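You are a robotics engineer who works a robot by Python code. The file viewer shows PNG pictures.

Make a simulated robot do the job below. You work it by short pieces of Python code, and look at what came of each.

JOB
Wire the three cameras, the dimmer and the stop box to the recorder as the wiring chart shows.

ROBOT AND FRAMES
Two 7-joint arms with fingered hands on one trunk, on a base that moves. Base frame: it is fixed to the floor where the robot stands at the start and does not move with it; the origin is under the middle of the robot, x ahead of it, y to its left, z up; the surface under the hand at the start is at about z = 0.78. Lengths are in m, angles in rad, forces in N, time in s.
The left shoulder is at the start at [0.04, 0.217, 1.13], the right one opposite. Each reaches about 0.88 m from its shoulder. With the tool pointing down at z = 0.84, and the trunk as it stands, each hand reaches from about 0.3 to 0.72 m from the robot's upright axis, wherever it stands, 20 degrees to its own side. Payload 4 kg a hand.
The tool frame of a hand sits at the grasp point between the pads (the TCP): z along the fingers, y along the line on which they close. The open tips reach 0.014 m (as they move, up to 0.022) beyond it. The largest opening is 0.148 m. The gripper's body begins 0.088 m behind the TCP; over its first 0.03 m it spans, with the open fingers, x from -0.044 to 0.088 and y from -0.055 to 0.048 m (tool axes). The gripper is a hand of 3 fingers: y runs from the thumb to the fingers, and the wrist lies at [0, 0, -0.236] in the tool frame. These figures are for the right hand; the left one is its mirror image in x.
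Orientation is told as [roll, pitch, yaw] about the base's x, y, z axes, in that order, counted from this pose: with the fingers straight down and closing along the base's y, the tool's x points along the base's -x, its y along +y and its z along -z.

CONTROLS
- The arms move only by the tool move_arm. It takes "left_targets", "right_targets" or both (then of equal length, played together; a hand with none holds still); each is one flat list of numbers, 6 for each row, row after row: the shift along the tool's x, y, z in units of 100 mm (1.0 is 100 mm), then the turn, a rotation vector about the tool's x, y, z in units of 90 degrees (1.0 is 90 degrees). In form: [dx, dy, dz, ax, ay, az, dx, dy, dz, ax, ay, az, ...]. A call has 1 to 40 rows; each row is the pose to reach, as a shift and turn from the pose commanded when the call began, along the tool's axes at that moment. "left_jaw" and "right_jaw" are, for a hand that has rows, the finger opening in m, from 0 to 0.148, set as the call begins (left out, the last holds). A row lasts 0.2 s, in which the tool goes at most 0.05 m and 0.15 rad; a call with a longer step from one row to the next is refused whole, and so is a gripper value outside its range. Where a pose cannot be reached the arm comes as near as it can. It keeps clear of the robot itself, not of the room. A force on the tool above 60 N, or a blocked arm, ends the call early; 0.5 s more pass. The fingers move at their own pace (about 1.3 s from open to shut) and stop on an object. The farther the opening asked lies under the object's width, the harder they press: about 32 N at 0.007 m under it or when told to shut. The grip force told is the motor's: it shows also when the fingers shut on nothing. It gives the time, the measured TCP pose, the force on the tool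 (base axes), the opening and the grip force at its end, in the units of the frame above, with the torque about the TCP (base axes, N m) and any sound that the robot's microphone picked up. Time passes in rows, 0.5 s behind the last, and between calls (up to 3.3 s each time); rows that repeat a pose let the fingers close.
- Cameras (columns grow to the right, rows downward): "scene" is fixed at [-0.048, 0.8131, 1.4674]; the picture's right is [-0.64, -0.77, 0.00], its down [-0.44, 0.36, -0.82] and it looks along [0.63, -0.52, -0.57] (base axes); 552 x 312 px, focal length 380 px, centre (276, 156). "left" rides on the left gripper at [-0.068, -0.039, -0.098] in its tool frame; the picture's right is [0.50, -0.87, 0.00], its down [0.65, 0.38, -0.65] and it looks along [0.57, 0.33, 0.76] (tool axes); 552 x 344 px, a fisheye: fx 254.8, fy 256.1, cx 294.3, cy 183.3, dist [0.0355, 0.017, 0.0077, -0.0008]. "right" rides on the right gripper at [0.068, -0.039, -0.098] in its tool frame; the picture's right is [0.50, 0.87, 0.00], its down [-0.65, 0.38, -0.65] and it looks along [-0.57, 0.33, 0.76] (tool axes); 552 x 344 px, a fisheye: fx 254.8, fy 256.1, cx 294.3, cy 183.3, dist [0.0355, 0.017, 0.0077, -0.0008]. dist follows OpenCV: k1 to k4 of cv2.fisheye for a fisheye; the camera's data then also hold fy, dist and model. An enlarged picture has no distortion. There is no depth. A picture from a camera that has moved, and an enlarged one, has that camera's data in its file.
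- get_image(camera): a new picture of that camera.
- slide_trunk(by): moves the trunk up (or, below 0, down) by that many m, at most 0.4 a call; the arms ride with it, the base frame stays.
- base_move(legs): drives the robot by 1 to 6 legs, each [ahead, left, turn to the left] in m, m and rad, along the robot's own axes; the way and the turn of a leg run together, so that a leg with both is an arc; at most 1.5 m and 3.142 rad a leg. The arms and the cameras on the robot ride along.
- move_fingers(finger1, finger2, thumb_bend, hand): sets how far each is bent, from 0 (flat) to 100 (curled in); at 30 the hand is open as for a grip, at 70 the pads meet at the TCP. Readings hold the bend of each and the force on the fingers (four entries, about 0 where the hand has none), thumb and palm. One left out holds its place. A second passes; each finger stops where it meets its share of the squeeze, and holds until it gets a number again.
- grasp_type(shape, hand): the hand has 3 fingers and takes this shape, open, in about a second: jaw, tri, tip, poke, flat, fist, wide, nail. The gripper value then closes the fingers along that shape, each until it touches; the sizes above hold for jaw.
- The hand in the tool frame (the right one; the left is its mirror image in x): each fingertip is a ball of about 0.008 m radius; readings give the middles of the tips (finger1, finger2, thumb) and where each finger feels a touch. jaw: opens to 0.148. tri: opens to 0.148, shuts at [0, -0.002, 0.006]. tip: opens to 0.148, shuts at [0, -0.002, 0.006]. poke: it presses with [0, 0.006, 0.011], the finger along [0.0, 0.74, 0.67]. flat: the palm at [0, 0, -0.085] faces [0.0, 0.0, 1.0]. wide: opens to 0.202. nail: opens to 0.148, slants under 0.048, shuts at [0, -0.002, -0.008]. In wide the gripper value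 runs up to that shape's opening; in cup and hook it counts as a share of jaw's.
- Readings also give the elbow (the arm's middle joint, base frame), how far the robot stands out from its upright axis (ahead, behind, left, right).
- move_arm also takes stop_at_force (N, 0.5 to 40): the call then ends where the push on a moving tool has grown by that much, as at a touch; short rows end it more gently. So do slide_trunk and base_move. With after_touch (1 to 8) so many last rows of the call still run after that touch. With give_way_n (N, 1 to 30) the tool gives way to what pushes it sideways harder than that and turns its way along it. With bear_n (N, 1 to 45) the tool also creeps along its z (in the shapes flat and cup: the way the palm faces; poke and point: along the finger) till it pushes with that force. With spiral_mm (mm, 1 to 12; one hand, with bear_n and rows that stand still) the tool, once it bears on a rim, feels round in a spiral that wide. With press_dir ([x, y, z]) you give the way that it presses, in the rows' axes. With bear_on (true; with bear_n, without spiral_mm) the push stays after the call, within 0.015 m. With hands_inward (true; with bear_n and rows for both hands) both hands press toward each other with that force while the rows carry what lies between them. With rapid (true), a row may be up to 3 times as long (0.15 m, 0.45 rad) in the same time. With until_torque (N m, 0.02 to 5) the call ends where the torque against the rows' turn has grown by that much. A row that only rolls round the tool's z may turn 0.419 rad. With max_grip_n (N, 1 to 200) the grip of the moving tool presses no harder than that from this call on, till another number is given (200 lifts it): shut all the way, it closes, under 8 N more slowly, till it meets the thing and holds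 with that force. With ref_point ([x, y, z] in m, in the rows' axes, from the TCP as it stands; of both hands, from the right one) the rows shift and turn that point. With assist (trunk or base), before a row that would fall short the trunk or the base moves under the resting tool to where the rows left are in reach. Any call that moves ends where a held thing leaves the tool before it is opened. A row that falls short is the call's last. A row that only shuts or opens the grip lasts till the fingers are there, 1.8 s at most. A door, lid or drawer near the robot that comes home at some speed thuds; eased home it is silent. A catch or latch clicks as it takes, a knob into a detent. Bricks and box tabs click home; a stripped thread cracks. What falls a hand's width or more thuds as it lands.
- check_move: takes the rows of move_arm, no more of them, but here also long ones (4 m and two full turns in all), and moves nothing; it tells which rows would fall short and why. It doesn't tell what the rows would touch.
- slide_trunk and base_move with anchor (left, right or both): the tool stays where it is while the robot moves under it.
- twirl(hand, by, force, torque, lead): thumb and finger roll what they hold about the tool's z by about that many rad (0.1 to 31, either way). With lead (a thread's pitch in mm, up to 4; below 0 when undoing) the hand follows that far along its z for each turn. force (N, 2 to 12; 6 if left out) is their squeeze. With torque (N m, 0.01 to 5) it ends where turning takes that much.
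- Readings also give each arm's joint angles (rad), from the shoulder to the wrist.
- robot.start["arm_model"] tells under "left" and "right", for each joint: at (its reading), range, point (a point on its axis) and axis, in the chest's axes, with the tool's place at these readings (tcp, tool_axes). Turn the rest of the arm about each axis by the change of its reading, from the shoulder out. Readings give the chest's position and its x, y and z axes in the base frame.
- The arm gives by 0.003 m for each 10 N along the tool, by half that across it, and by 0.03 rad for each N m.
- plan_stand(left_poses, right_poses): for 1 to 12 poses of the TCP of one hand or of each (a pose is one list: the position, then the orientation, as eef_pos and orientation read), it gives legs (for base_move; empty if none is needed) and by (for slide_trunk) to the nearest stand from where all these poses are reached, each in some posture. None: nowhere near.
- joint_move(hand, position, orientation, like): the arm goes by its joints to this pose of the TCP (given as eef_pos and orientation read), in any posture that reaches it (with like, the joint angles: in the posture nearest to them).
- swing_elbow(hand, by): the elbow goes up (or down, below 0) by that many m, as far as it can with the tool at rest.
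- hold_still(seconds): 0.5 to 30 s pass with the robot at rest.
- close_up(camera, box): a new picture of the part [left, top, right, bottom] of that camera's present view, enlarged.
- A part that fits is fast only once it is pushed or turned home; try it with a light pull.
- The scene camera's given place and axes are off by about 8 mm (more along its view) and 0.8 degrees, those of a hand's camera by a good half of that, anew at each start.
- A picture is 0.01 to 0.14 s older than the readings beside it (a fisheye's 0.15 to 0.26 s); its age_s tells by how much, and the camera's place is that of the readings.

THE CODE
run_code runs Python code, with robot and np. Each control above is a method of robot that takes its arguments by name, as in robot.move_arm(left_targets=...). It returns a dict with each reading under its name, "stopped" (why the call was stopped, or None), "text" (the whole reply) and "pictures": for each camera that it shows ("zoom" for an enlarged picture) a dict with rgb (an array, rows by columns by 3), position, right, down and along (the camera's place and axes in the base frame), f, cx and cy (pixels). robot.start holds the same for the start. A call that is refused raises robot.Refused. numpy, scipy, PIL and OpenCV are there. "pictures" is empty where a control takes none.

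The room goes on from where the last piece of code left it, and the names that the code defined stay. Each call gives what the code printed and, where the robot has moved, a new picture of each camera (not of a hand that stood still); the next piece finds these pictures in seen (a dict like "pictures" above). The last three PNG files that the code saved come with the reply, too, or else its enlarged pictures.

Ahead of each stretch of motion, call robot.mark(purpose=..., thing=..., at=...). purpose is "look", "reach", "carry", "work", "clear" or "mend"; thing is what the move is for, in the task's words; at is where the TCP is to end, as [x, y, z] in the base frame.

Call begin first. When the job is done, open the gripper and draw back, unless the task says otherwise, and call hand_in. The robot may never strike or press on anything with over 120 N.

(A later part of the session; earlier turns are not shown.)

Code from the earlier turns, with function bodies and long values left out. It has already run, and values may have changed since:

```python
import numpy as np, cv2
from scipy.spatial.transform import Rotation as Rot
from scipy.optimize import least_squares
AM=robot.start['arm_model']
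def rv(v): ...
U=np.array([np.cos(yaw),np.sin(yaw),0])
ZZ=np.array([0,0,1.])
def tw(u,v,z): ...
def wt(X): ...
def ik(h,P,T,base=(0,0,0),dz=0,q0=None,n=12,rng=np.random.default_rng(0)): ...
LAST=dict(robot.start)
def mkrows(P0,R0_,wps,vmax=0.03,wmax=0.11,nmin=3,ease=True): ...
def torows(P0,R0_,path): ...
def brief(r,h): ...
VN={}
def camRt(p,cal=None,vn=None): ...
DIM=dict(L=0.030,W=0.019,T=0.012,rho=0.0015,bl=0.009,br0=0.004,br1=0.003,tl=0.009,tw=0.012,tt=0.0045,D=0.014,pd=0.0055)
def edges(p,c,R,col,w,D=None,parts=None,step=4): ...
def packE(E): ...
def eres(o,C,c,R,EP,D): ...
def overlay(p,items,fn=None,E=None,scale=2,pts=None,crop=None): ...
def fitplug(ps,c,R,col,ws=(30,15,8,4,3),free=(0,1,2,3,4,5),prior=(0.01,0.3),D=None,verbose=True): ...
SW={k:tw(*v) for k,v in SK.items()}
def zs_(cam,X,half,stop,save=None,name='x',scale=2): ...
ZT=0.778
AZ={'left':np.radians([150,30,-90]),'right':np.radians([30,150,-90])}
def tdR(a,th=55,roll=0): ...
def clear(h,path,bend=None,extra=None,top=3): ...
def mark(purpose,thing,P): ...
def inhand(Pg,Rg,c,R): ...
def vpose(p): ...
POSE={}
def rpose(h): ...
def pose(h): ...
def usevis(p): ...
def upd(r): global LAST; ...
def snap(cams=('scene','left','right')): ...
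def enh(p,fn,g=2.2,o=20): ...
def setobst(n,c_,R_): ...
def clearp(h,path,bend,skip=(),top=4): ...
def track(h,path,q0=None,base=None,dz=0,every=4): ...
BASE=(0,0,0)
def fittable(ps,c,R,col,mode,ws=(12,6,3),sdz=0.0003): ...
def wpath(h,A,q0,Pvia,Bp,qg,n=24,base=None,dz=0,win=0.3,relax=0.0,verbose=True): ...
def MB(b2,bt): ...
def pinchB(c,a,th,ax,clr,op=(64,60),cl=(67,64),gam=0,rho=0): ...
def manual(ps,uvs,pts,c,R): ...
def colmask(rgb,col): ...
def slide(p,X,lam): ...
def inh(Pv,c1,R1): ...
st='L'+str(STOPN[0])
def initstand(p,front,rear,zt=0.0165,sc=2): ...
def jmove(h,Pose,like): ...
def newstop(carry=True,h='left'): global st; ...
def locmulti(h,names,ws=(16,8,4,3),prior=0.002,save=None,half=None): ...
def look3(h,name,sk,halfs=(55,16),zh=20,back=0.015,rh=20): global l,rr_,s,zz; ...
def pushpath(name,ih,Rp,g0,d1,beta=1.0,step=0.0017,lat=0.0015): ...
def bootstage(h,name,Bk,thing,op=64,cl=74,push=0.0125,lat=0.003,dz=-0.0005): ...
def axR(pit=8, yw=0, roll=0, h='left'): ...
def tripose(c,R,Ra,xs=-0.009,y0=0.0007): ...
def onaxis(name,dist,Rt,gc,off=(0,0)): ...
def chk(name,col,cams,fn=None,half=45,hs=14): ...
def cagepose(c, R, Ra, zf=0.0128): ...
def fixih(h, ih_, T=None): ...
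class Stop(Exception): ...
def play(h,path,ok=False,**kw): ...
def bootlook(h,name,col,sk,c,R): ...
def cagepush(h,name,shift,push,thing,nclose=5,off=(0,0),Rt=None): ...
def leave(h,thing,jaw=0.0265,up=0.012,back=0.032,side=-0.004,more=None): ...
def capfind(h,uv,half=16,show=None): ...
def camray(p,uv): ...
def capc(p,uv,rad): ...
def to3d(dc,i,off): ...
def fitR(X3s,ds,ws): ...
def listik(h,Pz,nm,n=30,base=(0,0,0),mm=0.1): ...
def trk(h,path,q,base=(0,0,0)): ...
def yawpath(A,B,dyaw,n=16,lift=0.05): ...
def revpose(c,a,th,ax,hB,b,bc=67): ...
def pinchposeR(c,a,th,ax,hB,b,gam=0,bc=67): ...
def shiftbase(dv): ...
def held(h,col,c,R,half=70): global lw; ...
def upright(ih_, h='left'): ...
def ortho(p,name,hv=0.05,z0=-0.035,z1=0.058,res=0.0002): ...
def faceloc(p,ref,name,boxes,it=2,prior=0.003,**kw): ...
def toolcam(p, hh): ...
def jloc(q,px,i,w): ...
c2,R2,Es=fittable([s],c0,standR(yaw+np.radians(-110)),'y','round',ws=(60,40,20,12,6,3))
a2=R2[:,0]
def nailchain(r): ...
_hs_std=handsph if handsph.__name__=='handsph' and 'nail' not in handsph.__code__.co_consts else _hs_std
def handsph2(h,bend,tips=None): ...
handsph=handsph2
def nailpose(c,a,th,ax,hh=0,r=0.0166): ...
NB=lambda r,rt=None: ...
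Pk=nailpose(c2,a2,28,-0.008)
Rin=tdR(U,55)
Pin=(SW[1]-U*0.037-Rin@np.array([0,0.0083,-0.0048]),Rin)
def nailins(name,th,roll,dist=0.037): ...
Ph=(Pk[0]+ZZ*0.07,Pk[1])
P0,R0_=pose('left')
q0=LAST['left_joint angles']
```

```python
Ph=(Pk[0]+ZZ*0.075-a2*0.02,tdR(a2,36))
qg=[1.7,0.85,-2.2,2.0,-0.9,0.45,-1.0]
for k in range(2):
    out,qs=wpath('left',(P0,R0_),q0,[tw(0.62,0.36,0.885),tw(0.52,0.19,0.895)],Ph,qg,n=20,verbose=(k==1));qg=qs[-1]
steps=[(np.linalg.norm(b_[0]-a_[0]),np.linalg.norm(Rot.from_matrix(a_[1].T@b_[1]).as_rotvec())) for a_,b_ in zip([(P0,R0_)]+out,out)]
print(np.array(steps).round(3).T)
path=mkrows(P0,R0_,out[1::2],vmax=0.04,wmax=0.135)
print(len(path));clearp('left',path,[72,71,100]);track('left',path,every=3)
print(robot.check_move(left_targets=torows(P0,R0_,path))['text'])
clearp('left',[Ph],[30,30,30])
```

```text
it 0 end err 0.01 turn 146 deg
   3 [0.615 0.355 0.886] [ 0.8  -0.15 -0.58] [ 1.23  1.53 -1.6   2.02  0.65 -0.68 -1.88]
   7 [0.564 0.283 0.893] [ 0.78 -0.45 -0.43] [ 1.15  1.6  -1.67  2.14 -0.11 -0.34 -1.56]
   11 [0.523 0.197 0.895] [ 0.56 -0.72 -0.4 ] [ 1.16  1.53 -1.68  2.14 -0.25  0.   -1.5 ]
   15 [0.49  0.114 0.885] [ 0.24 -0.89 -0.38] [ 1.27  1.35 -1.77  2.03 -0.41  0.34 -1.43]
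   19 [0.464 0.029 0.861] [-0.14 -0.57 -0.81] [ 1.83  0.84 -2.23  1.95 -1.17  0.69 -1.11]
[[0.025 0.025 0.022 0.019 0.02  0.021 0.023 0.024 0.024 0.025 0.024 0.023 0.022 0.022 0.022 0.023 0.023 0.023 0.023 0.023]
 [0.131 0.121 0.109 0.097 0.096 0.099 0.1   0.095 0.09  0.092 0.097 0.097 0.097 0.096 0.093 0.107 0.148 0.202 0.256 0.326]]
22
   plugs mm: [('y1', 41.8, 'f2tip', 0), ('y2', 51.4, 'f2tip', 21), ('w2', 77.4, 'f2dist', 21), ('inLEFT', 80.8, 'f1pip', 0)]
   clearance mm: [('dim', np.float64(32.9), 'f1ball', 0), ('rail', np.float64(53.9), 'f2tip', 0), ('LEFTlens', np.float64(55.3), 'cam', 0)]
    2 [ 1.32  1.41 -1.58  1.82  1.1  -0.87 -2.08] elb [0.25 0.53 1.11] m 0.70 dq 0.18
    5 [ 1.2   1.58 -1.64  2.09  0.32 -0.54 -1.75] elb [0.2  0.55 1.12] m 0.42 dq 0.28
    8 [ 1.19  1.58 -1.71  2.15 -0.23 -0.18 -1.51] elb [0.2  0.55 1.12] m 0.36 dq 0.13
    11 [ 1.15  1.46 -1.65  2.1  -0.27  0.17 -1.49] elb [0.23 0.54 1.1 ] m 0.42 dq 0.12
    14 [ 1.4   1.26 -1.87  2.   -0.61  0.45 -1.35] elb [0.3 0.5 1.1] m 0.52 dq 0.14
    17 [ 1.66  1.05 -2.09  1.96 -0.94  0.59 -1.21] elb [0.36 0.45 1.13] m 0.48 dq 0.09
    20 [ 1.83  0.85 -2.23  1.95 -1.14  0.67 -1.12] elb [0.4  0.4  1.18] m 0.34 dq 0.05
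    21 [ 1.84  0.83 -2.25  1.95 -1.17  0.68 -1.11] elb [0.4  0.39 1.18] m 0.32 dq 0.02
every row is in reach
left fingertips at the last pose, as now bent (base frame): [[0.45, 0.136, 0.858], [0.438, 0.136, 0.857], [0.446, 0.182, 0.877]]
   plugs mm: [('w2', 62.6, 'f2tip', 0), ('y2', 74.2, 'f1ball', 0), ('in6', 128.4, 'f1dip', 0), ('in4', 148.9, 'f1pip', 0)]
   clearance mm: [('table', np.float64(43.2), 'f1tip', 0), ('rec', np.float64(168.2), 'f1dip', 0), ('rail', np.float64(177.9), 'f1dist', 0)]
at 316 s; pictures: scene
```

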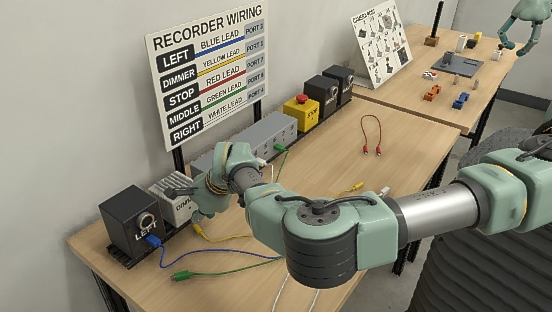

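```python
mark('reach',"yellow lead's other plug",Pk[0])
r=play('left',path)
r=upd(robot.grasp_type(shape='nail',hand='left'));brief(r,'left')
newstop(True,'left')
l=zs_('left',c2,50,st,name='l');s=zs_('scene',c2,16,'S',name='s')
overlay(enh(l,None,1.3,5),[(c2,R2,'y')],'a');overlay(enh(s,None,1.3,5),[(c2,R2,'y')],'b')
```

```text
t 322.2 stopped None | uvz [0.4645 0.0291 0.8629] F(uvz) [ 0.5  0.1 -0.1] T [ 0.01 -0.    0.02] w 0.0345 gf 0.0
   q [1.96, 0.789, -2.391, 1.969, -0.998, 0.59, -1.197] elb [0.4   0.379 1.209] bend [72.0, 71.0, 100.0] ff [0.0, 0.0, 0.0, 0.1, 0.0, 0.1] tips [[-0.0052, 0.0024, 0.0033], [0.0066, 0.0028, 0.0036], [-0.0002, 0.0277, -0.0395]]
   > left joints allow a turn about the tool's z of: [1.92, -4.363]
   err mm(uvz) [-0.7  1.2  2.1] deg [ 0.23 -0.22  0.35] rows 22
t 323.1 stopped None | uvz [0.4645 0.0292 0.863 ] F(uvz) [-0.7  0.1 -0.5] T [-0.01  0.02  0.  ] w 0.1437 gf 0.1
   q [1.96, 0.789, -2.391, 1.969, -0.998, 0.59, -1.197] elb [0.4   0.379 1.209] bend [31.0, 31.0, 32.0] ff [0.0, 0.0, 0.1, 0.0, 0.1, 0.0] tips [[-0.0696, 0.0404, 0.0073], [0.069, 0.0401, 0.0062], [0.0, -0.0762, 0.0077]]
at 323 s; pictures: scene, left, a.png, b.png
```

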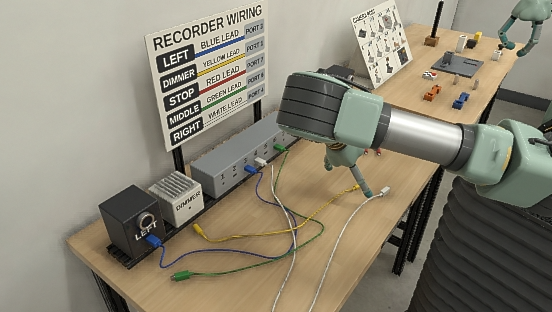

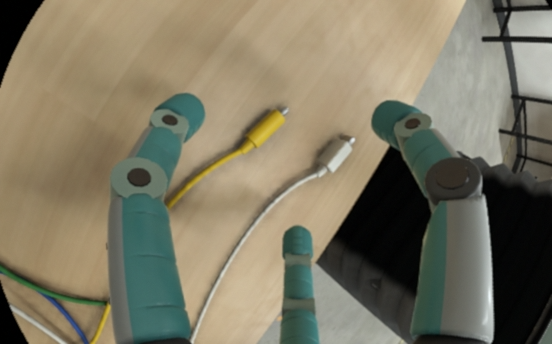

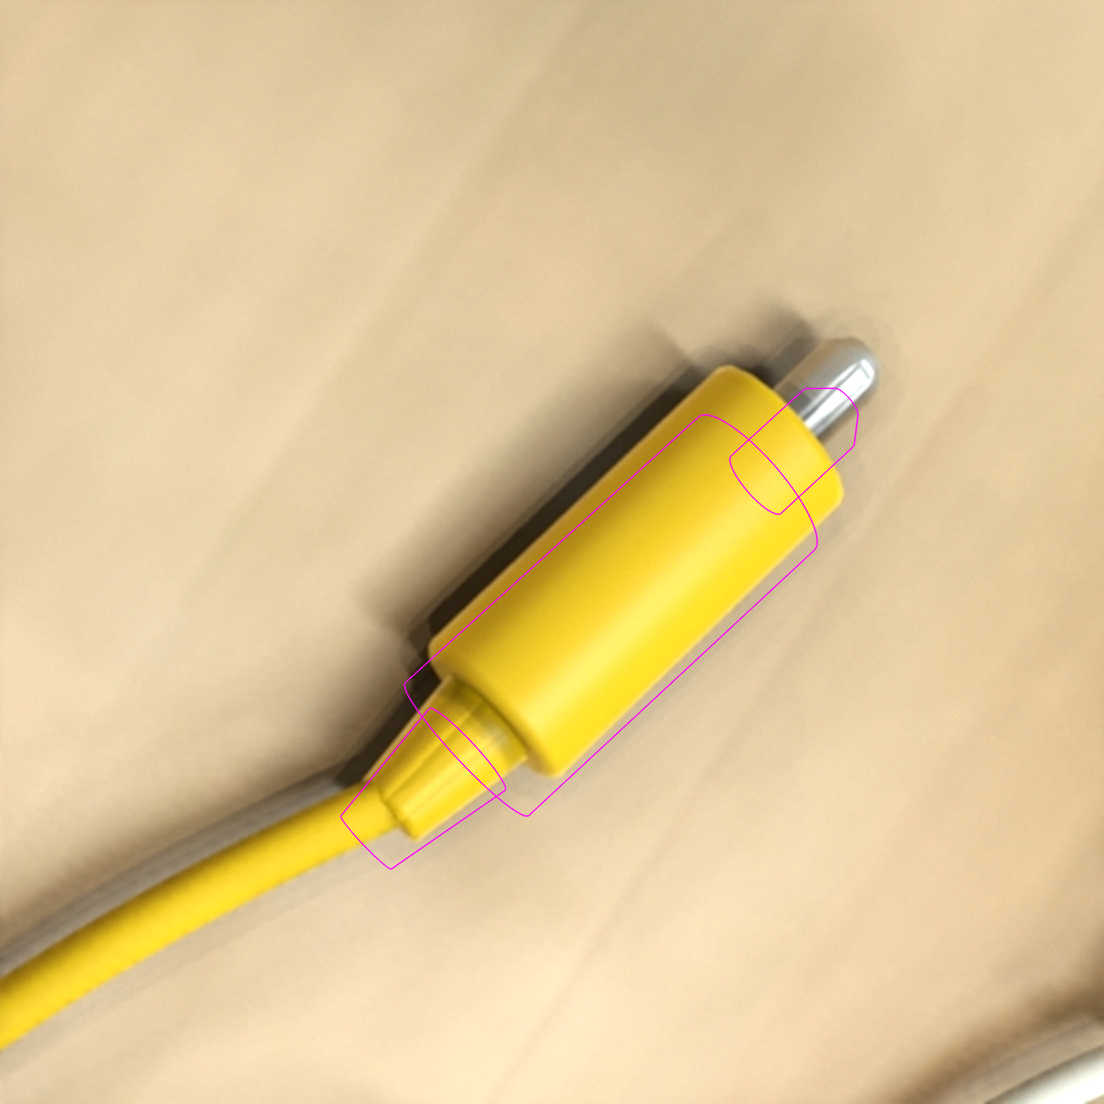

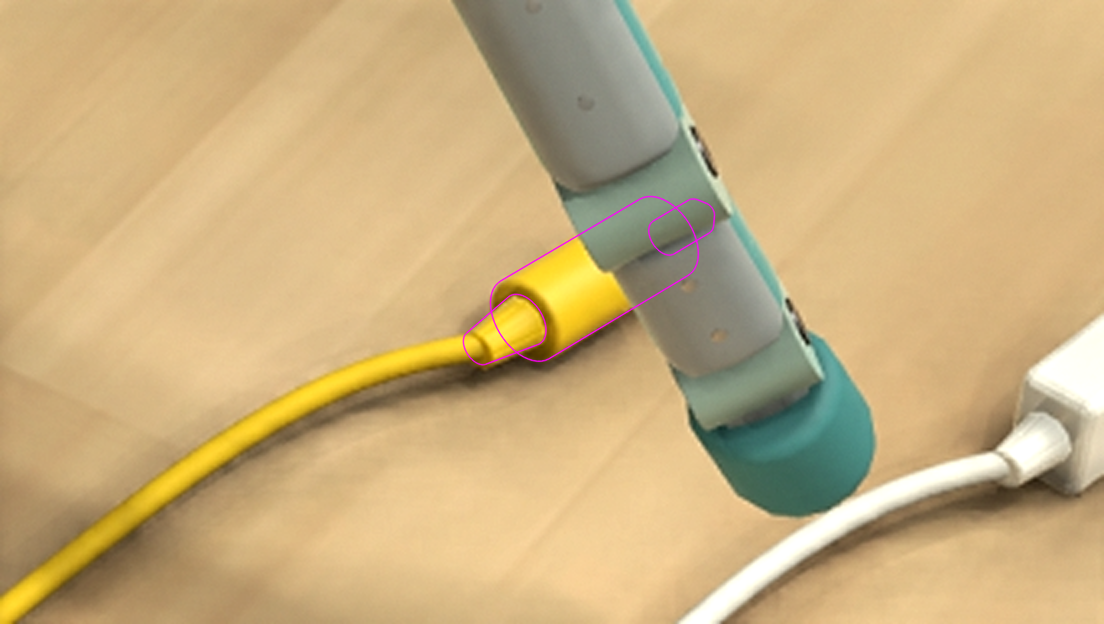

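```python
VN[st]=np.zeros(6)
c2h,R2h,Es=fittable([l],c2,R2,'y','round',ws=(40,24,12,6,3))
_=fittable([l],c2h,R2h,'y','round',ws=(6,3),sdz=0.01)
usevis(l);a2=R2h[:,0]
Pk=nailpose(c2h,a2,28,-0.008);Pa=(Pk[0]+ZZ*0.016,Pk[1])
P0,R0_=pose('left');path=mkrows(P0,R0_,[Pa],vmax=0.009,nmin=8)
print(len(path),[round(p_[0][2]-ZT,3) for p_ in path])
mark('reach',"yellow lead's other plug",Pk[0])
r=play('left',path,left_jaw=0.022,max_grip_n=200)
newstop(True,'left');l=zs_('left',c2h,70,st,name='l')
c2b,R2b,Es=fittable([l],c2h,R2h,'y','round',ws=(30,18,12,6,3))
overlay(enh(l,None,1.3,5),[(c2b,R2b,'y')],'a',Es[0])
```

```text
table fit uvz [0.4592 0.0069 0.7852] yaw -102.2 dz 0.0 n [166] med 0.18
  table fit uvz [0.4611 0.0079 0.7894] yaw -102.5 dz 4.2 n [171] med 0.30
  visual-read tcp mm [-0.8  0.2 -1.1] [ 0.08  0.02 -0.04]
9 [np.float64(0.081), np.float64(0.076), np.float64(0.068), np.float64(0.058), np.float64(0.049), np.float64(0.039), np.float64(0.031), np.float64(0.026), np.float64(0.023)]
t 325.5 stopped None | uvz [0.4594 0.0043 0.8022] F(uvz) [-0.1  0.1 -0.1] T [-0.02 -0.01 -0.03] w 0.0259 gf 0.0
   q [1.813, 0.667, -2.321, 1.958, -1.45, 0.576, -0.709] elb [0.429 0.335 1.173] bend [69.0, 70.0, 56.0] ff [0.0, 0.1, 0.1, 0.0, 0.1, 0.1] tips [[-0.0172, 0.01, -0.0073], [0.0167, 0.009, -0.0081], [0.0, -0.0217, -0.0086]]
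   > left joints allow a turn about the tool's z of: [2.269, -3.84]
   err mm(uvz) [-0.3 -0.8 -0.4] deg [0.21 0.2  0.04] rows 9
  table fit uvz [0.4596 0.0079 0.7852] yaw -103.0 dz 0.1 n [130] med 0.15
at 326 s; pictures: scene, left, a.png
```

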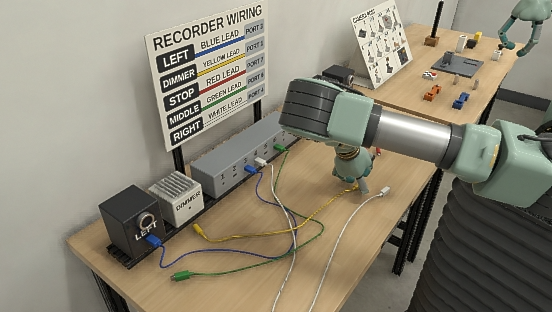

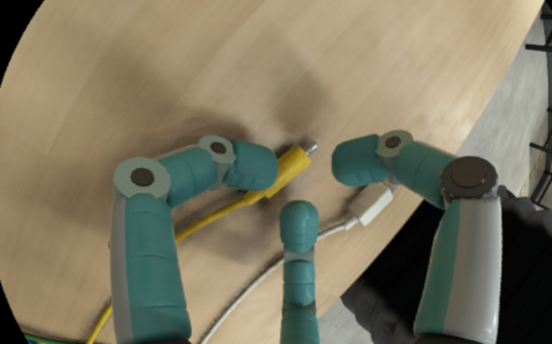

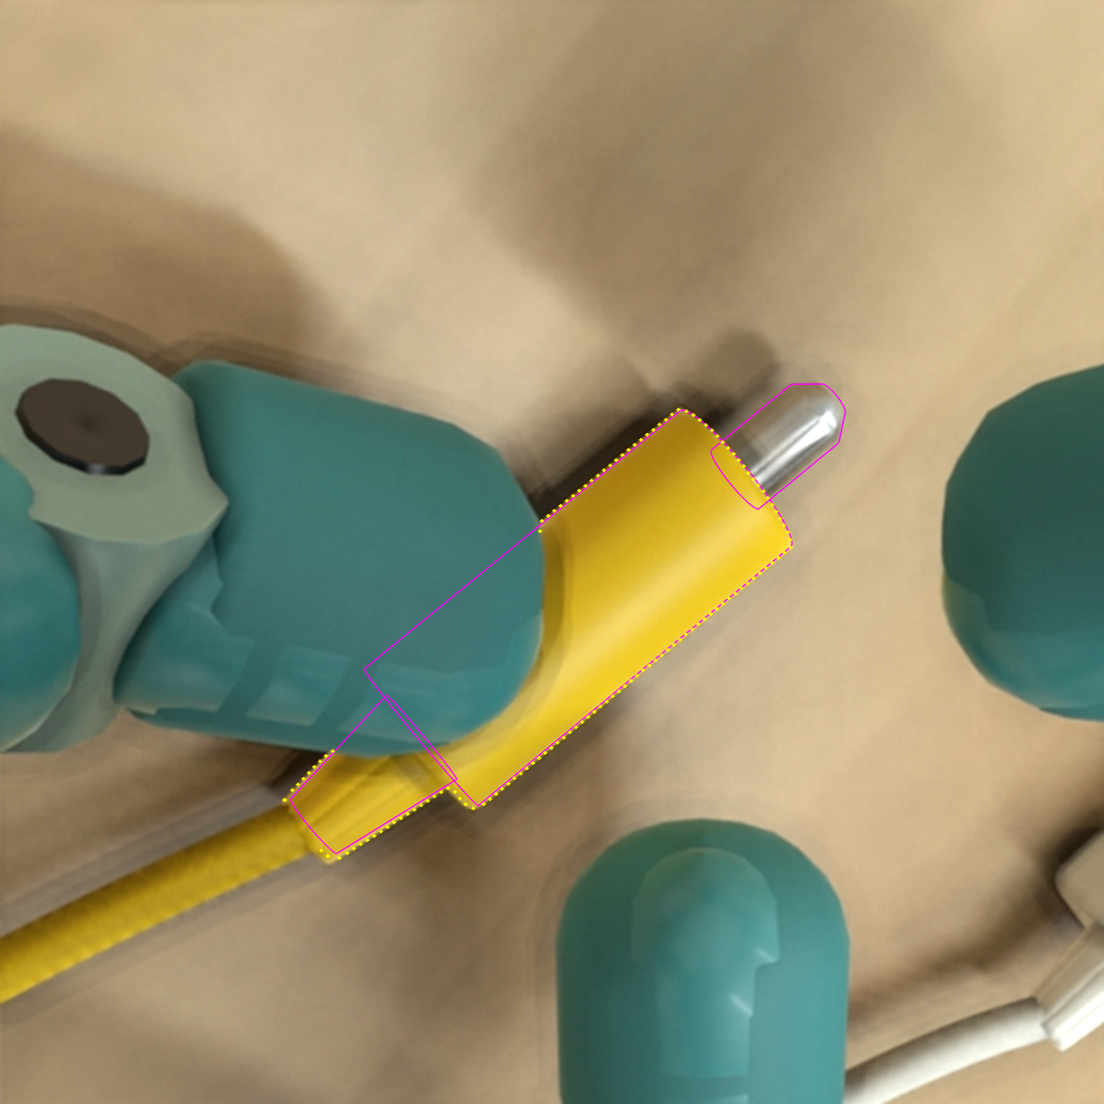

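```python
usevis(l);a2=R2b[:,0]
Pk=nailpose(c2b,a2,28,-0.008);P0,R0_=pose('left');print(wt(Pk[0]-P0)*1000)
hs=[0.0125,0.009,0.006,0.004,0.003,0.002,0.001,0,-0.001,-0.002,-0.003]
path=[(Pk[0]+ZZ*x_,Pk[1]) for x_ in hs]
r=play('left',path,ok=True,stop_at_force=2.0)
print(r['text'])
Pr=rpose('left')
for t_ in r.get('left_touch',[]):
    if t_ is not None: print('touch tool',t_,'height',(Pr[0]+Pr[1]@np.array(t_))[2]-ZT)
print([round((Pr[0]+Pr[1]@np.array(t_))[2]-ZT,4) for t_ in r['left_fingertips']])
```

```text
visual-read tcp mm [-0.2  1.3 -0.6] [-0.02  0.05  0.01]
[  0.0905   0.6666 -16.0102]
t 328.0 stopped stopped in row 10 (left hand): the force on the tool changed by as much as was asked; the commanded pose now lies on the row's line, as far along as the tool got | uvz [0.4602 0.0065 0.786 ] F(uvz) [ 0.5 -0.4  0.9] T [ 0.   -0.04 -0.01] w 0.022 gf 0.1
   q [1.703, 0.707, -2.206, 1.937, -1.571, 0.665, -0.698] elb [0.427 0.346 1.145] bend [70.0, 70.0, 57.0] ff [0.6, 0.5, 0.0, 0.0, 0.0, 0.1] tips [[-0.0159, 0.0084, -0.0083], [0.0167, 0.009, -0.0081], [0.0003, -0.0182, -0.0078]]
   > left joints allow a turn about the tool's z of: [2.269, -3.84]
   > stopped in row 10 (left hand): the force on the tool changed by as much as was asked; the commanded pose now lies on the row's line, as far along as the tool got
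   err mm(uvz) [0.7 1.5 2.8] deg [-0.06 -0.07 -0.46] rows 11
clock: 328.0
left_eef_pos: [0.446, 0.1136, 0.786]
left_orientation: [-0.488, 0.002, 0.016]
left_contact_force: [0.6, -0.3, 0.9]
left_torque: [0.01, -0.04, -0.01]
left_grip_width: 0.022
left_gripper_force: 0.1
left_shape: nail
left_bend: [70.0, 70.0, 57.0]
left_finger forces: [0.6, 0.5, 0.0, 0.0, 0.0, 0.1]
left_fingertips: [[-0.0159, 0.0084, -0.0083], [0.0167, 0.009, -0.0081], [0.0003, -0.0182, -0.0078]]
left_touch: [[-0.0154, 0.0149, -0.0009], [0.0167, 0.0143, -0.0012], -]
left_joint angles: [1.703, 0.707, -2.206, 1.937, -1.571, 0.665, -0.698]
left_elbow: [0.3342, 0.4356, 1.1451]
right_eef_pos: [0.357, -0.4289, 1.0808]
right_orientation: [0.002, 0.002, -0.002]
right_contact_force: [0.3, -1.0, 0.1]
right_torque: [-0.01, 0.02, 0.01]
right_grip_width: 0.1055
right_gripper_force: 0.0
right_shape: fingers
right_bend: [67.0, 71.0, 1.0]
right_finger forces: [0.0, 0.0, 0.0, 0.0, 0.0, 0.0]
right_fingertips: [[0.0124, 0.0054, 0.0052], [-0.014, 0.0077, -0.0083], [0.0007, -0.1113, -0.0142]]
right_joint angles: [2.363, 1.3, -1.859, 1.916, -2.217, 2.538, 1.216]
right_elbow: [0.1344, -0.5631, 1.2073]
left joints allow a turn about the tool's z of: [2.269, -3.84]
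trunk travel left (down, up): [-0.293, 0.213]
robot x, y, heading: [-0.0004, -0.0024, -0.001]
stands out: [0.54, 0.276, 0.512, 0.632]
chest position: [0.0036, -0.0002, 1.1217]
chest axes: [[1.0, 0.0, -0.0037], [0.0, 1.0, 0.0009], [0.0037, -0.0009, 1.0]]
stopped in row 10 (left hand): the force on the tool changed by as much as was asked; the commanded pose now lies on the row's line, as far along as the tool got
touch tool [-0.0154, 0.0149, -0.0009] height 0.0013918470462291888
touch tool [0.0167, 0.0143, -0.0012] height 0.0020023437837893843
[np.float64(0.011), np.float64(0.0106), np.float64(0.023)]
at 328 s; pictures: scene, left
```

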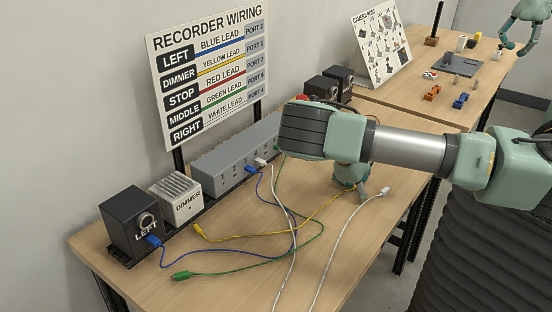

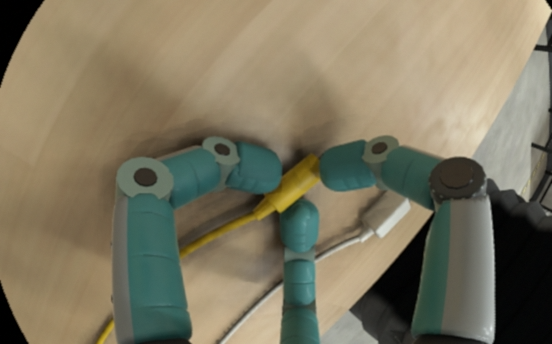

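```python
POSE.pop('left',None);P0,R0_=rpose('left')
A=(P0-ZZ*0.0015,R0_)
mark('reach',"yellow lead's other plug",A[0])
r=play('left',[A]*4,ok=True,left_jaw=0.0,max_grip_n=5)
print(r.get('left_touch'),r.get('left_mean force'))
newstop(True,'left');l=zs_('left',c2b,60,st,name='l')
c3,R3,Es=fittable([l],c2b,R2b,'y','round',ws=(30,18,12,6,3))
overlay(enh(l,None,1.3,5),[(c3,R3,'y')],'a',Es[0])
Pv=vpose(l);Pr=rpose('left')
for nm,arr in(('touch',r['left_touch']),('tips',r['left_fingertips'])):
    for t_ in arr:
        if t_ is not None:
            X=Pv[0]+Pv[1]@np.array(t_)-c3;print(nm,'along %.1f lat %.1f up %.1f'%(X@R3[:,0]*1000,X@np.cross(ZZ,R3[:,0])*1000,X[2]*1000),' read height %.1f'%(((Pr[0]+Pr[1]@np.array(t_))[2]-ZT)*1000))
```

```text
t 329.3 stopped None | uvz [0.4604 0.0046 0.7853] F(uvz) [-0.1 -0.8  2.5] T [-0.07  0.05  0.03] w 0.0147 gf 5.0
   q [1.702, 0.709, -2.208, 1.939, -1.574, 0.658, -0.693] elb [0.427 0.344 1.146] bend [72.0, 72.0, 59.0] ff [3.3, 3.3, 0.0, 0.0, 5.4, 0.0] tips [[-0.0123, 0.0051, -0.0086], [0.0136, 0.0069, -0.0094], [-0.0001, -0.0166, -0.0084]]
   > left joints allow a turn about the tool's z of: [2.269, -3.665]
   err mm(uvz) [ 0.2 -1.9  0.8] deg [ 0.17 -0.18 -0.1 ] rows 4
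[[-0.006, 0.0076, -0.0041], [0.0061, 0.008, -0.0052], [-0.0017, -0.011, -0.0025]] [0.33, -0.64, 3.14]
  table fit uvz [0.4604 0.0119 0.7852] yaw -103.6 dz 0.1 n [155] med 0.28
touch along -2.6 lat 5.5 up -0.8  read height 6.9
touch along -3.3 lat -6.6 up -0.0  read height 7.7
touch along 14.6 lat 1.5 up 6.6  read height 14.3
tips along -2.7 lat 11.8 up 4.4  read height 12.1
tips along -4.1 lat -14.1 up 4.2  read height 11.9
tips along 16.8 lat -0.0 up 14.5  read height 22.1
at 329 s; pictures: scene, left, a.png
```

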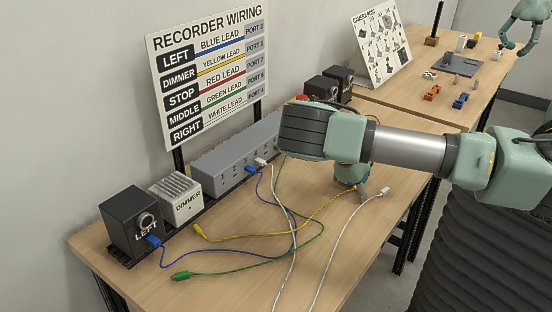

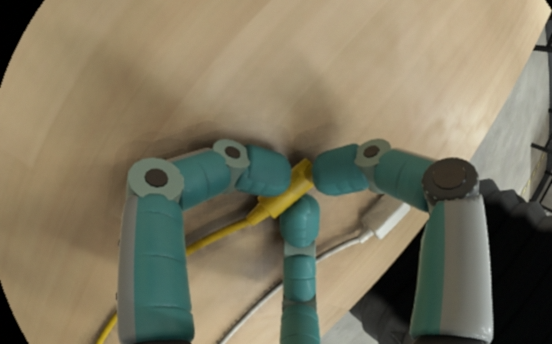

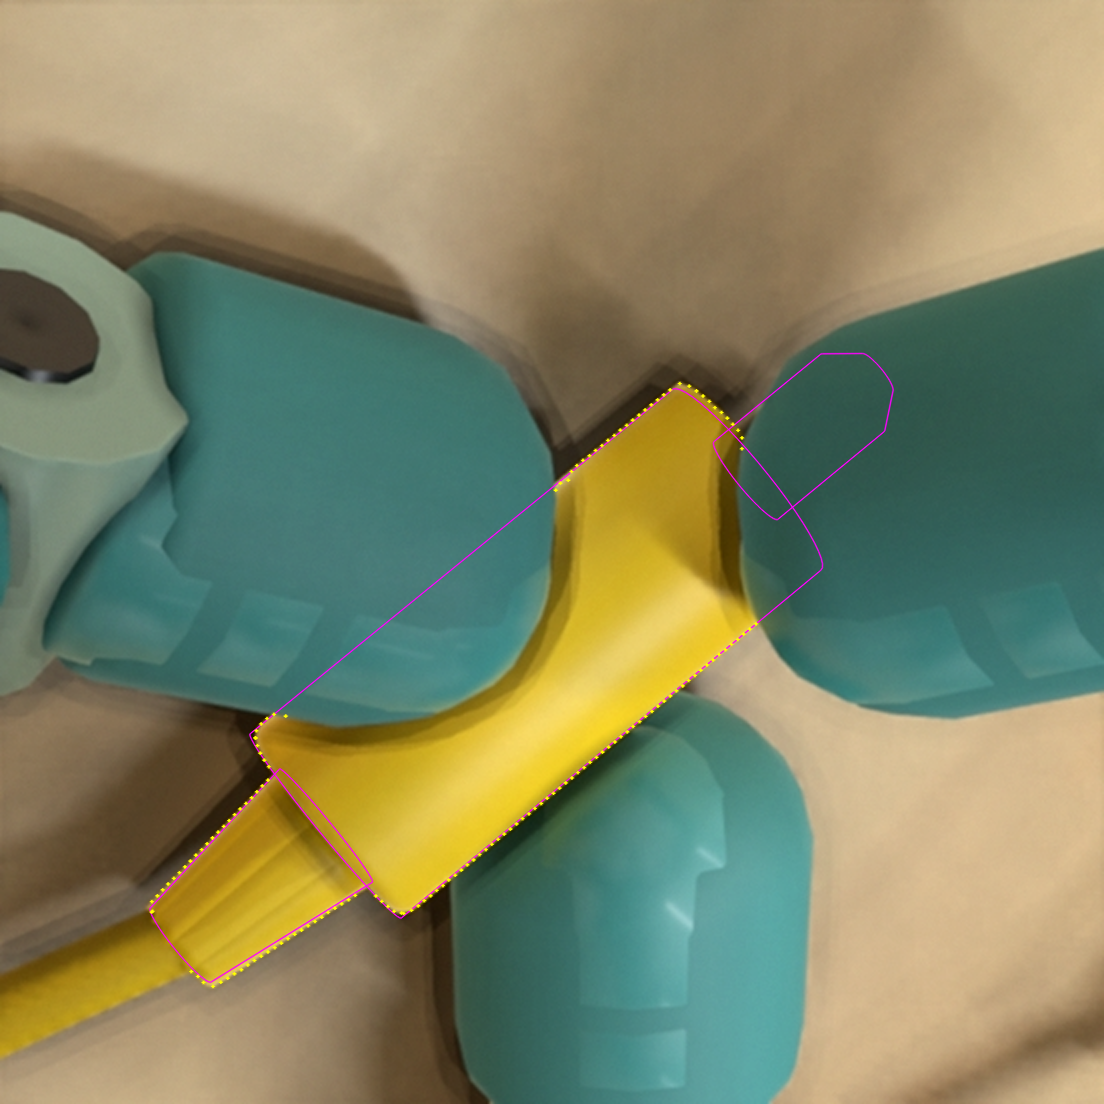

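```python
def ihround(h,col,ih0,half=60,fn='a',ws=(24,14,9,6,4,3),prior=(0.004,0.25)):
    global l
    newstop(True,h);Pr=rpose(h);l=zs_(h,Pr[0]+Pr[1]@np.array([0,0,0.0]),half,st,name='l');Pv=vpose(l)
    c1,R1,Es=fitplug([l],Pv[0]+Pv[1]@ih0[0],Pv[1]@ih0[1],col,ws=ws,prior=prior,free=(0,1,2,4,5))
    overlay(enh(l,None,1.3,5),[(c1,R1,col)],fn,Es[0]);return inhand(*Pv,c1,R1)
def showih(h,ih_):
    ax=ih_[1][:,0];up=np.cross(ax,[1.,0,0]);up/=np.linalg.norm(up);up*=-np.sign(up[1]);lat=np.cross(up,ax)
    print('  centre',(ih_[0]*1000).round(1),'axis',ax.round(3),'theta_rel %.1f'%np.degrees(np.arctan2(ax[2],-ax[1])))
    for nm,arr in(('touch',LAST[h+'_touch']),('tips ',LAST[h+'_fingertips'])):
        print('  ',nm,[None if t_ is None else (np.array([ax,lat,up])@(np.array(t_)-ih_[0])*1000).round(1).tolist() for t_ in arr])
ih=inhand(*Pv,c3,R3);showih('left',ih)
P0,R0_=pose('left');m=np.array([0,0.0078,-0.0046]);M0=P0+R0_@m;a2=R3[:,0]
wps=[]
for th,up in((36,0.008),(50,0.02),(63,0.032)):
    R_=tdR(a2,th);wps.append((M0+ZZ*up-a2*up*0.3-R_@m,R_))
path=mkrows(P0,R0_,wps,vmax=0.008,wmax=0.1);print(len(path));clear('left',path,NB(0.015));track('left',path,every=3)
mark('carry',"yellow lead's plug to port 1",SW[1]-U*0.03)
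r=play('left',path,ok=True);print(r.get('left_touch'));t_1=r['clock']
snap(('left',));Pr=rpose('left');l=zs_('left',Pr[0],60,st,name='l',save='a')
r=upd(robot.check_move(left_targets=[0,0,0,0,0,0])) if False else r
```

```text
centre [-0.5  5.  -3.6] axis [ 0.019 -0.881  0.473] theta_rel 28.3
   touch [[-2.6, 5.5, -0.8], [-3.3, -6.6, -0.0], [14.6, 1.5, 6.6]]
   tips  [[-2.7, 11.8, 4.4], [-4.1, -14.1, 4.2], [16.8, -0.0, 14.5]]
8
   clearance mm: [('table', np.float64(0.5), 'f1dist', 0), ('rec', np.float64(149.1), 'cam', 7), ('rail', np.float64(182.1), 'cam', 7)]
    2 [ 1.54  0.83 -2.04  1.87 -1.33  0.65 -1.07] elb [0.41 0.39 1.11] m 0.52 dq 0.17
    5 [ 1.23  0.96 -1.71  1.77 -0.95  0.76 -1.63] elb [0.37 0.43 1.05] m 0.74 dq 0.17
    7 [ 1.14  0.97 -1.62  1.73 -0.84  0.81 -1.78] elb [0.36 0.43 1.03] m 0.79 dq 0.05
t 331.5 stopped None | uvz [0.4625 0.0179 0.8219] F(uvz) [ 0.5 -0.6 -0.2] T [-0.02 -0.03 -0.02] w 0.0139 gf 5.2
   q [1.178, 0.99, -1.641, 1.759, -0.845, 0.806, -1.765] elb [0.36  0.434 1.036] bend [72.0, 72.0, 59.0] ff [3.3, 3.7, 0.0, 0.0, 2.8, 0.1] tips [[-0.0115, 0.0079, -0.0089], [0.0136, 0.0069, -0.0094], [0.0001, -0.015, -0.0082]]
   > left joints allow a turn about the tool's z of: [1.396, -5.585]
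   err mm(uvz) [-0.3  2.5 -0.7] deg [-0.38  0.48  0.51] rows 8
[[-0.0054, 0.0081, -0.004], [0.0049, 0.0078, -0.005], [-0.0007, -0.01, -0.0011]]
at 331 s; pictures: scene, left, a.png
```

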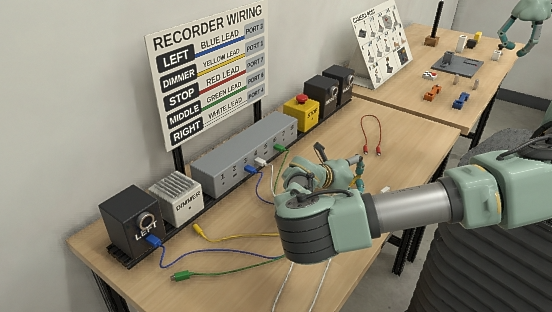

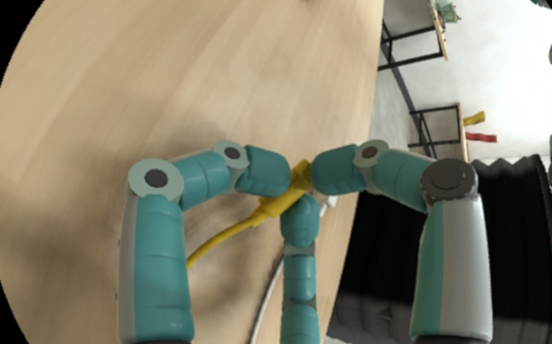

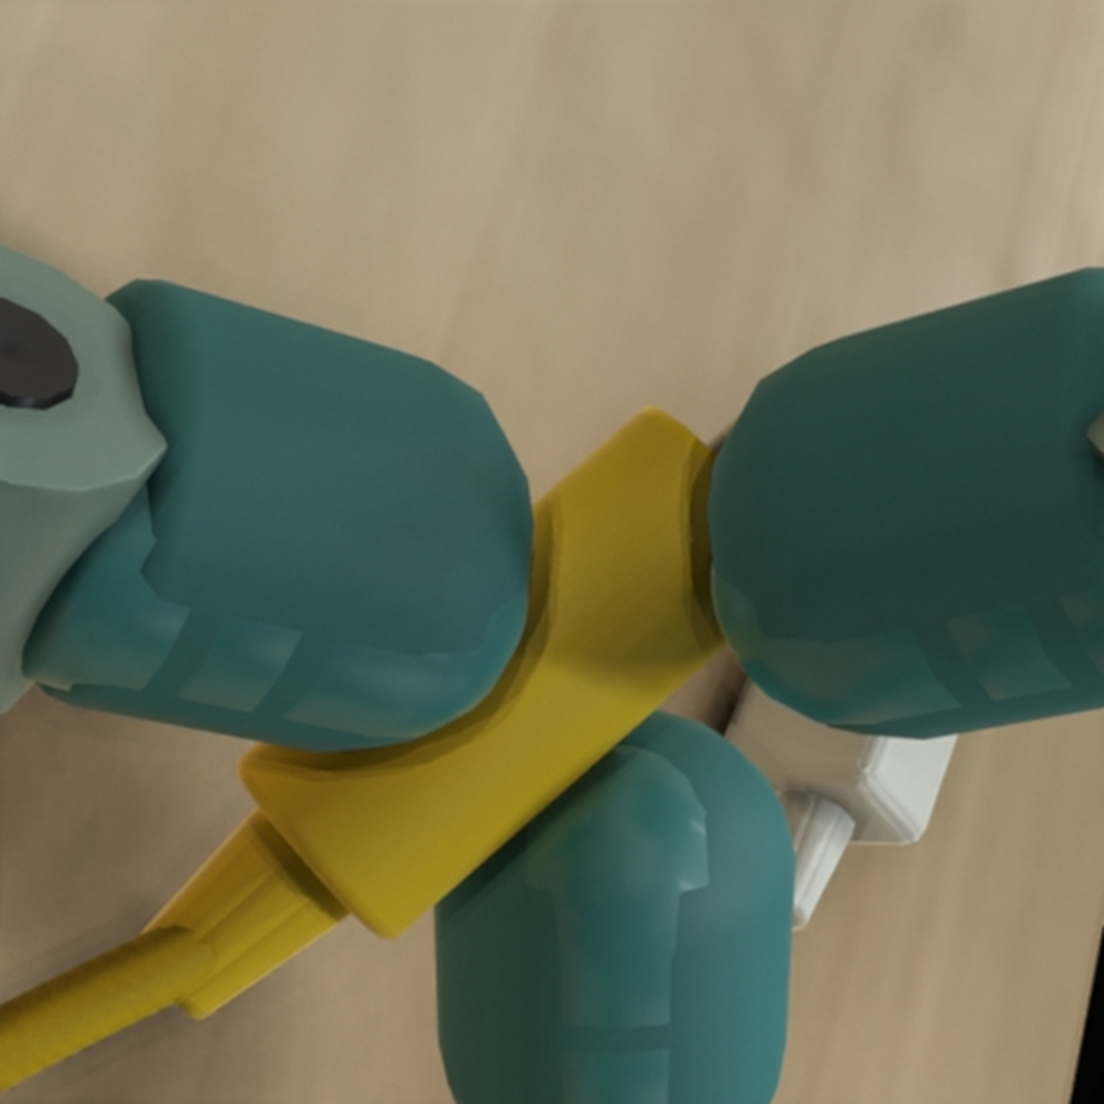

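```python
l_old=l
rr=robot.close_up(camera='left',box=[230,120,350,240]);print(rr['text'][:1500])
ln=rr['pictures']['zoom'];ln['cam']='left';ln['stop']=st
for p_,fn in((l_old,'b'),(ln,'a')):
    Pv=vpose(p_)
    c1,R1,Es=fitplug([p_],Pv[0]+Pv[1]@ih[0],Pv[1]@ih[1],'y',ws=(30,18,12,6,4,3),prior=(0.002,0.25),free=(0,1,2,3,4,5))
    overlay(enh(p_,None,1.3,5),[(c1,R1,'y')],fn,Es[0]);ih_=inhand(*Pv,c1,R1);showih('left',ih_)
```

```text
4.44 times; it has an f, cx and cy of its own
  fit n [152] med px 0.46 sd(mm,deg) [ 0.05  0.24  0.16 14.33  0.6   0.85]
  centre [-0.4  5.  -3.7] axis [-0.03  -0.891  0.453] theta_rel 27.0
   touch [[-2.7, 5.0, -1.1], [-3.2, -5.2, -0.1], [14.6, -0.2, 4.5]]
   tips  [[-4.6, 11.2, 3.4], [-4.7, -13.9, 4.3], [15.8, -1.0, 13.1]]
  fit n [151] med px 0.39 sd(mm,deg) [ 0.05  0.19  0.13 14.33  0.48  0.63]
  centre [-0.3  5.1 -3.6] axis [-0.038 -0.895  0.444] theta_rel 26.4
   touch [[-2.7, 5.2, -1.0], [-3.2, -5.1, 0.0], [14.7, -0.2, 4.4]]
   tips  [[-4.4, 11.3, 3.5], [-4.7, -13.8, 4.4], [16.0, -1.0, 13.0]]
at 331 s; pictures: b.png, a.png
```

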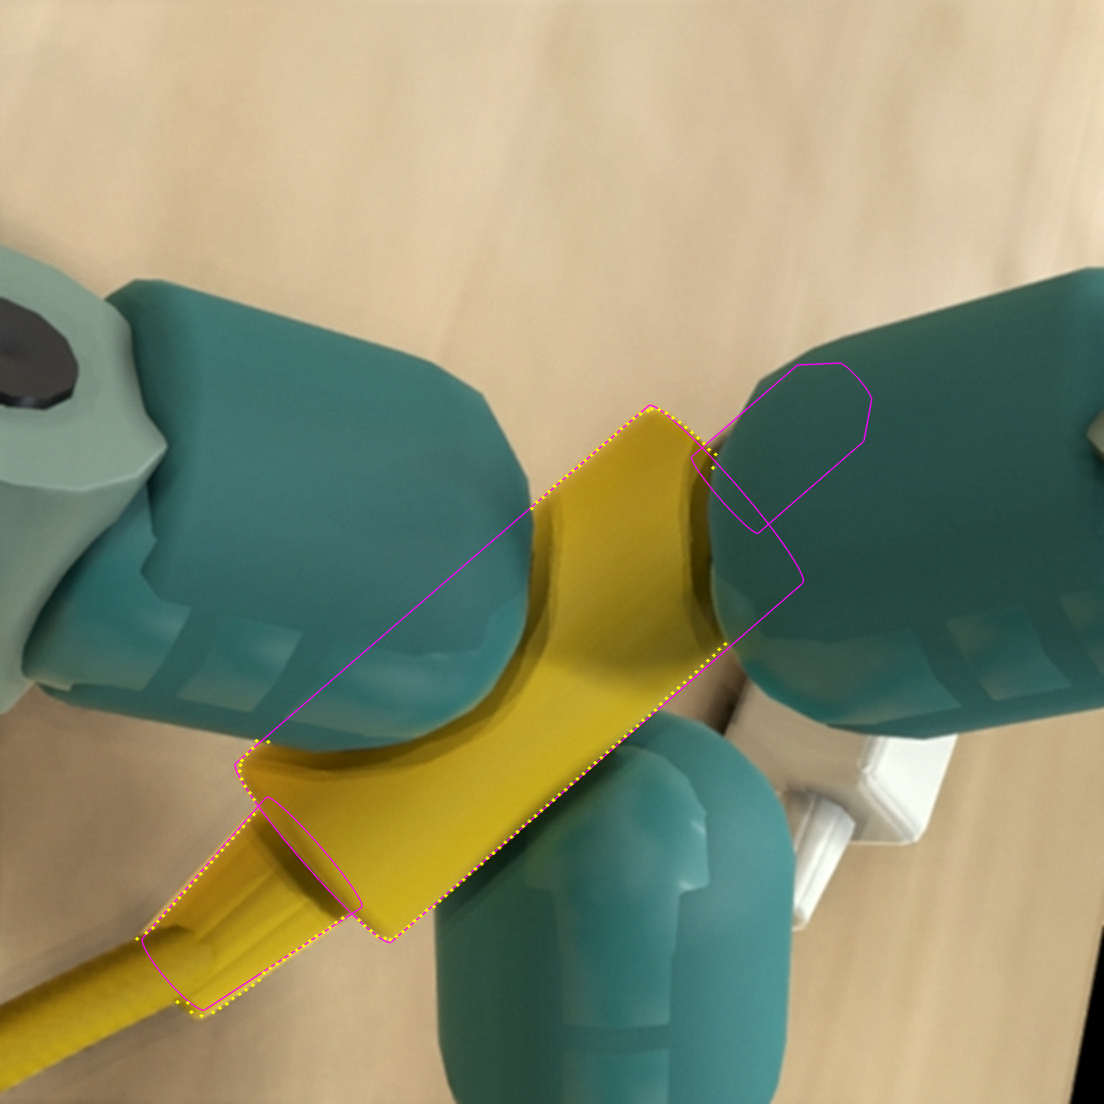

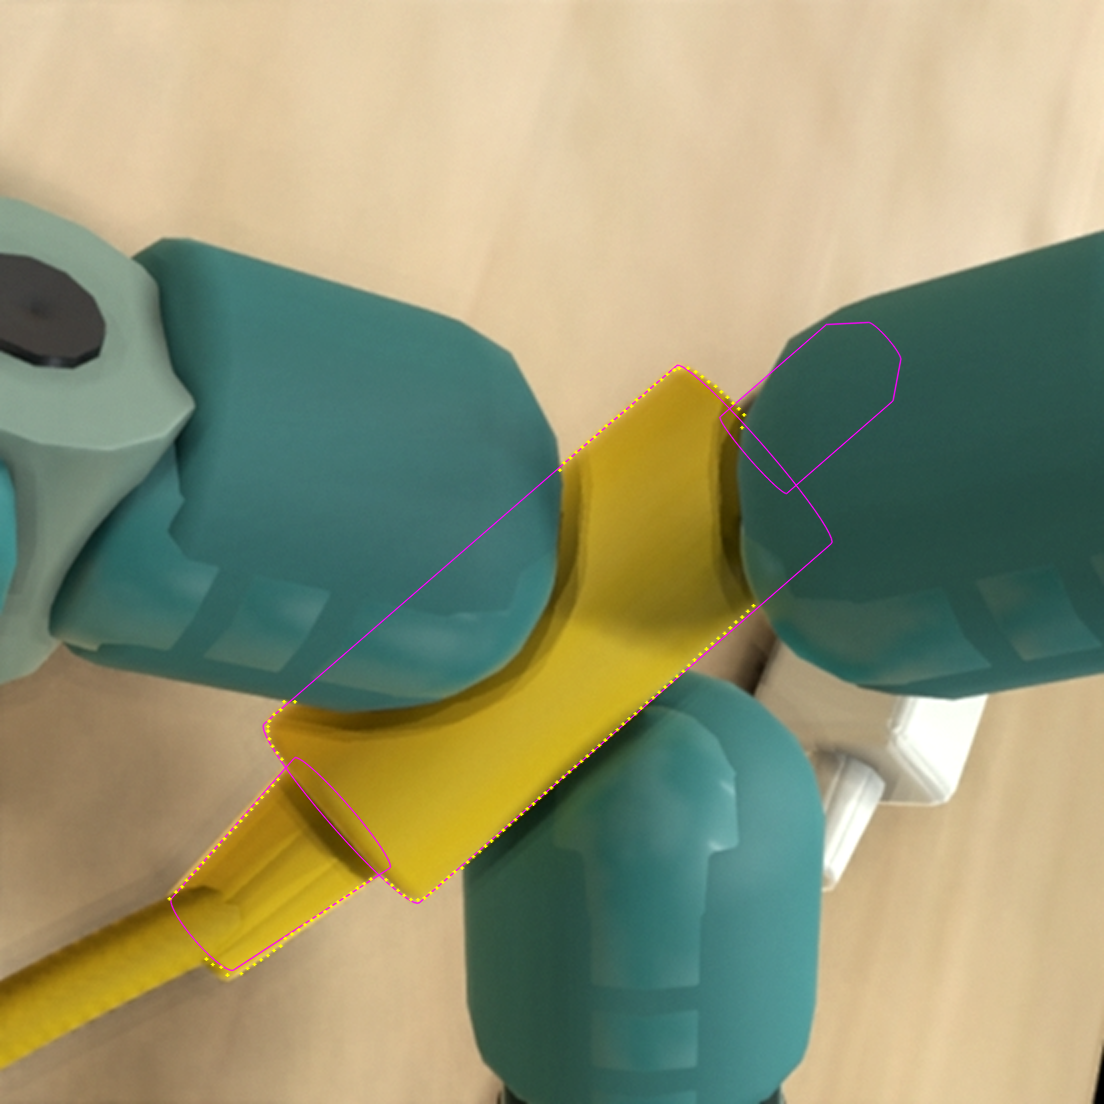

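```python
def planefit(p,ih0,col='y',ws=(12,6,4,3),x0=None,fn=None):
    # plug in the hand's mid-plane: y, z and pitch free
    Pv=vpose(p);o,C=camRt(p);x0=ih0[0][0] if x0 is None else x0
    def un(v):
        R_=rv([v[2]*0.03,0,0])@ih0[1];return np.array([x0,ih0[0][1]+v[0]*1e-3,ih0[0][2]+v[1]*1e-3]),R_
    v=np.zeros(3)
    for w in ws:
        c_,R_=un(v);E=edges(p,Pv[0]+Pv[1]@c_,Pv[1]@R_,col,w);EP=packE(E);px=np.linalg.norm(Pv[0]-o)/p['f']
        f=lambda v_:eres(o,C,Pv[0]+Pv[1]@un(v_)[0],Pv[1]@un(v_)[1],EP,DIM)/px/max(0.7,w/6)
        r_=least_squares(f,v,loss='cauchy');v=r_.x
    c_,R_=un(v);ax=R_[:,0];M=np.array([x0,0.0078,-0.0046])-c_;up=np.array([0,-ax[2],ax[1]])
    print('  theta_rel %.1f  pads along %.2f up %.2f  n %d med %.2f'%(np.degrees(np.arctan2(ax[2],-ax[1])),M@ax*1000,M@up*1000,len(E),np.median(np.abs(r_.fun))))
    if fn: overlay(enh(p,None,1.3,5),[(Pv[0]+Pv[1]@c_,Pv[1]@R_,col)],fn,E)
    return c_,R_
def hpic(h='left',box=(230,120,350,240)):
    z=robot.close_up(camera=h,box=list(box))['pictures']['zoom'];z['cam']=h;z['stop']=st;return z
ih0=(ih[0].copy(),ih[1].copy())
planefit(l_old,ih0);planefit(ln,ih0)
r=upd(robot.hold_still(seconds=2));brief(r,'left');print(r['left_touch'])
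ln2=hpic();ihc=planefit(ln2,ih0,fn='a')
```

```text
theta_rel 31.0  pads along -2.87 up -0.57  n 152 med 0.57
  theta_rel 31.0  pads along -2.90 up -0.69  n 154 med 0.49
t 333.5 stopped None | uvz [0.4619 0.0176 0.8216] F(uvz) [-0.4  0.3 -0.1] T [ 0.01 -0.02  0.  ] w 0.0139 gf 5.1
   q [1.176, 0.99, -1.641, 1.759, -0.845, 0.805, -1.763] elb [0.36  0.434 1.036] bend [72.0, 72.0, 59.0] ff [3.3, 3.5, 0.0, 0.0, 2.8, 0.1] tips [[-0.0115, 0.0079, -0.0089], [0.0136, 0.0069, -0.0094], [0.0001, -0.015, -0.0082]]
[[-0.0048, 0.0082, -0.0035], [0.0056, 0.0088, -0.005], [-0.001, -0.0096, -0.0021]]
  theta_rel 31.0  pads along -2.89 up -0.70  n 155 med 0.47
at 333 s; pictures: scene, a.png
```

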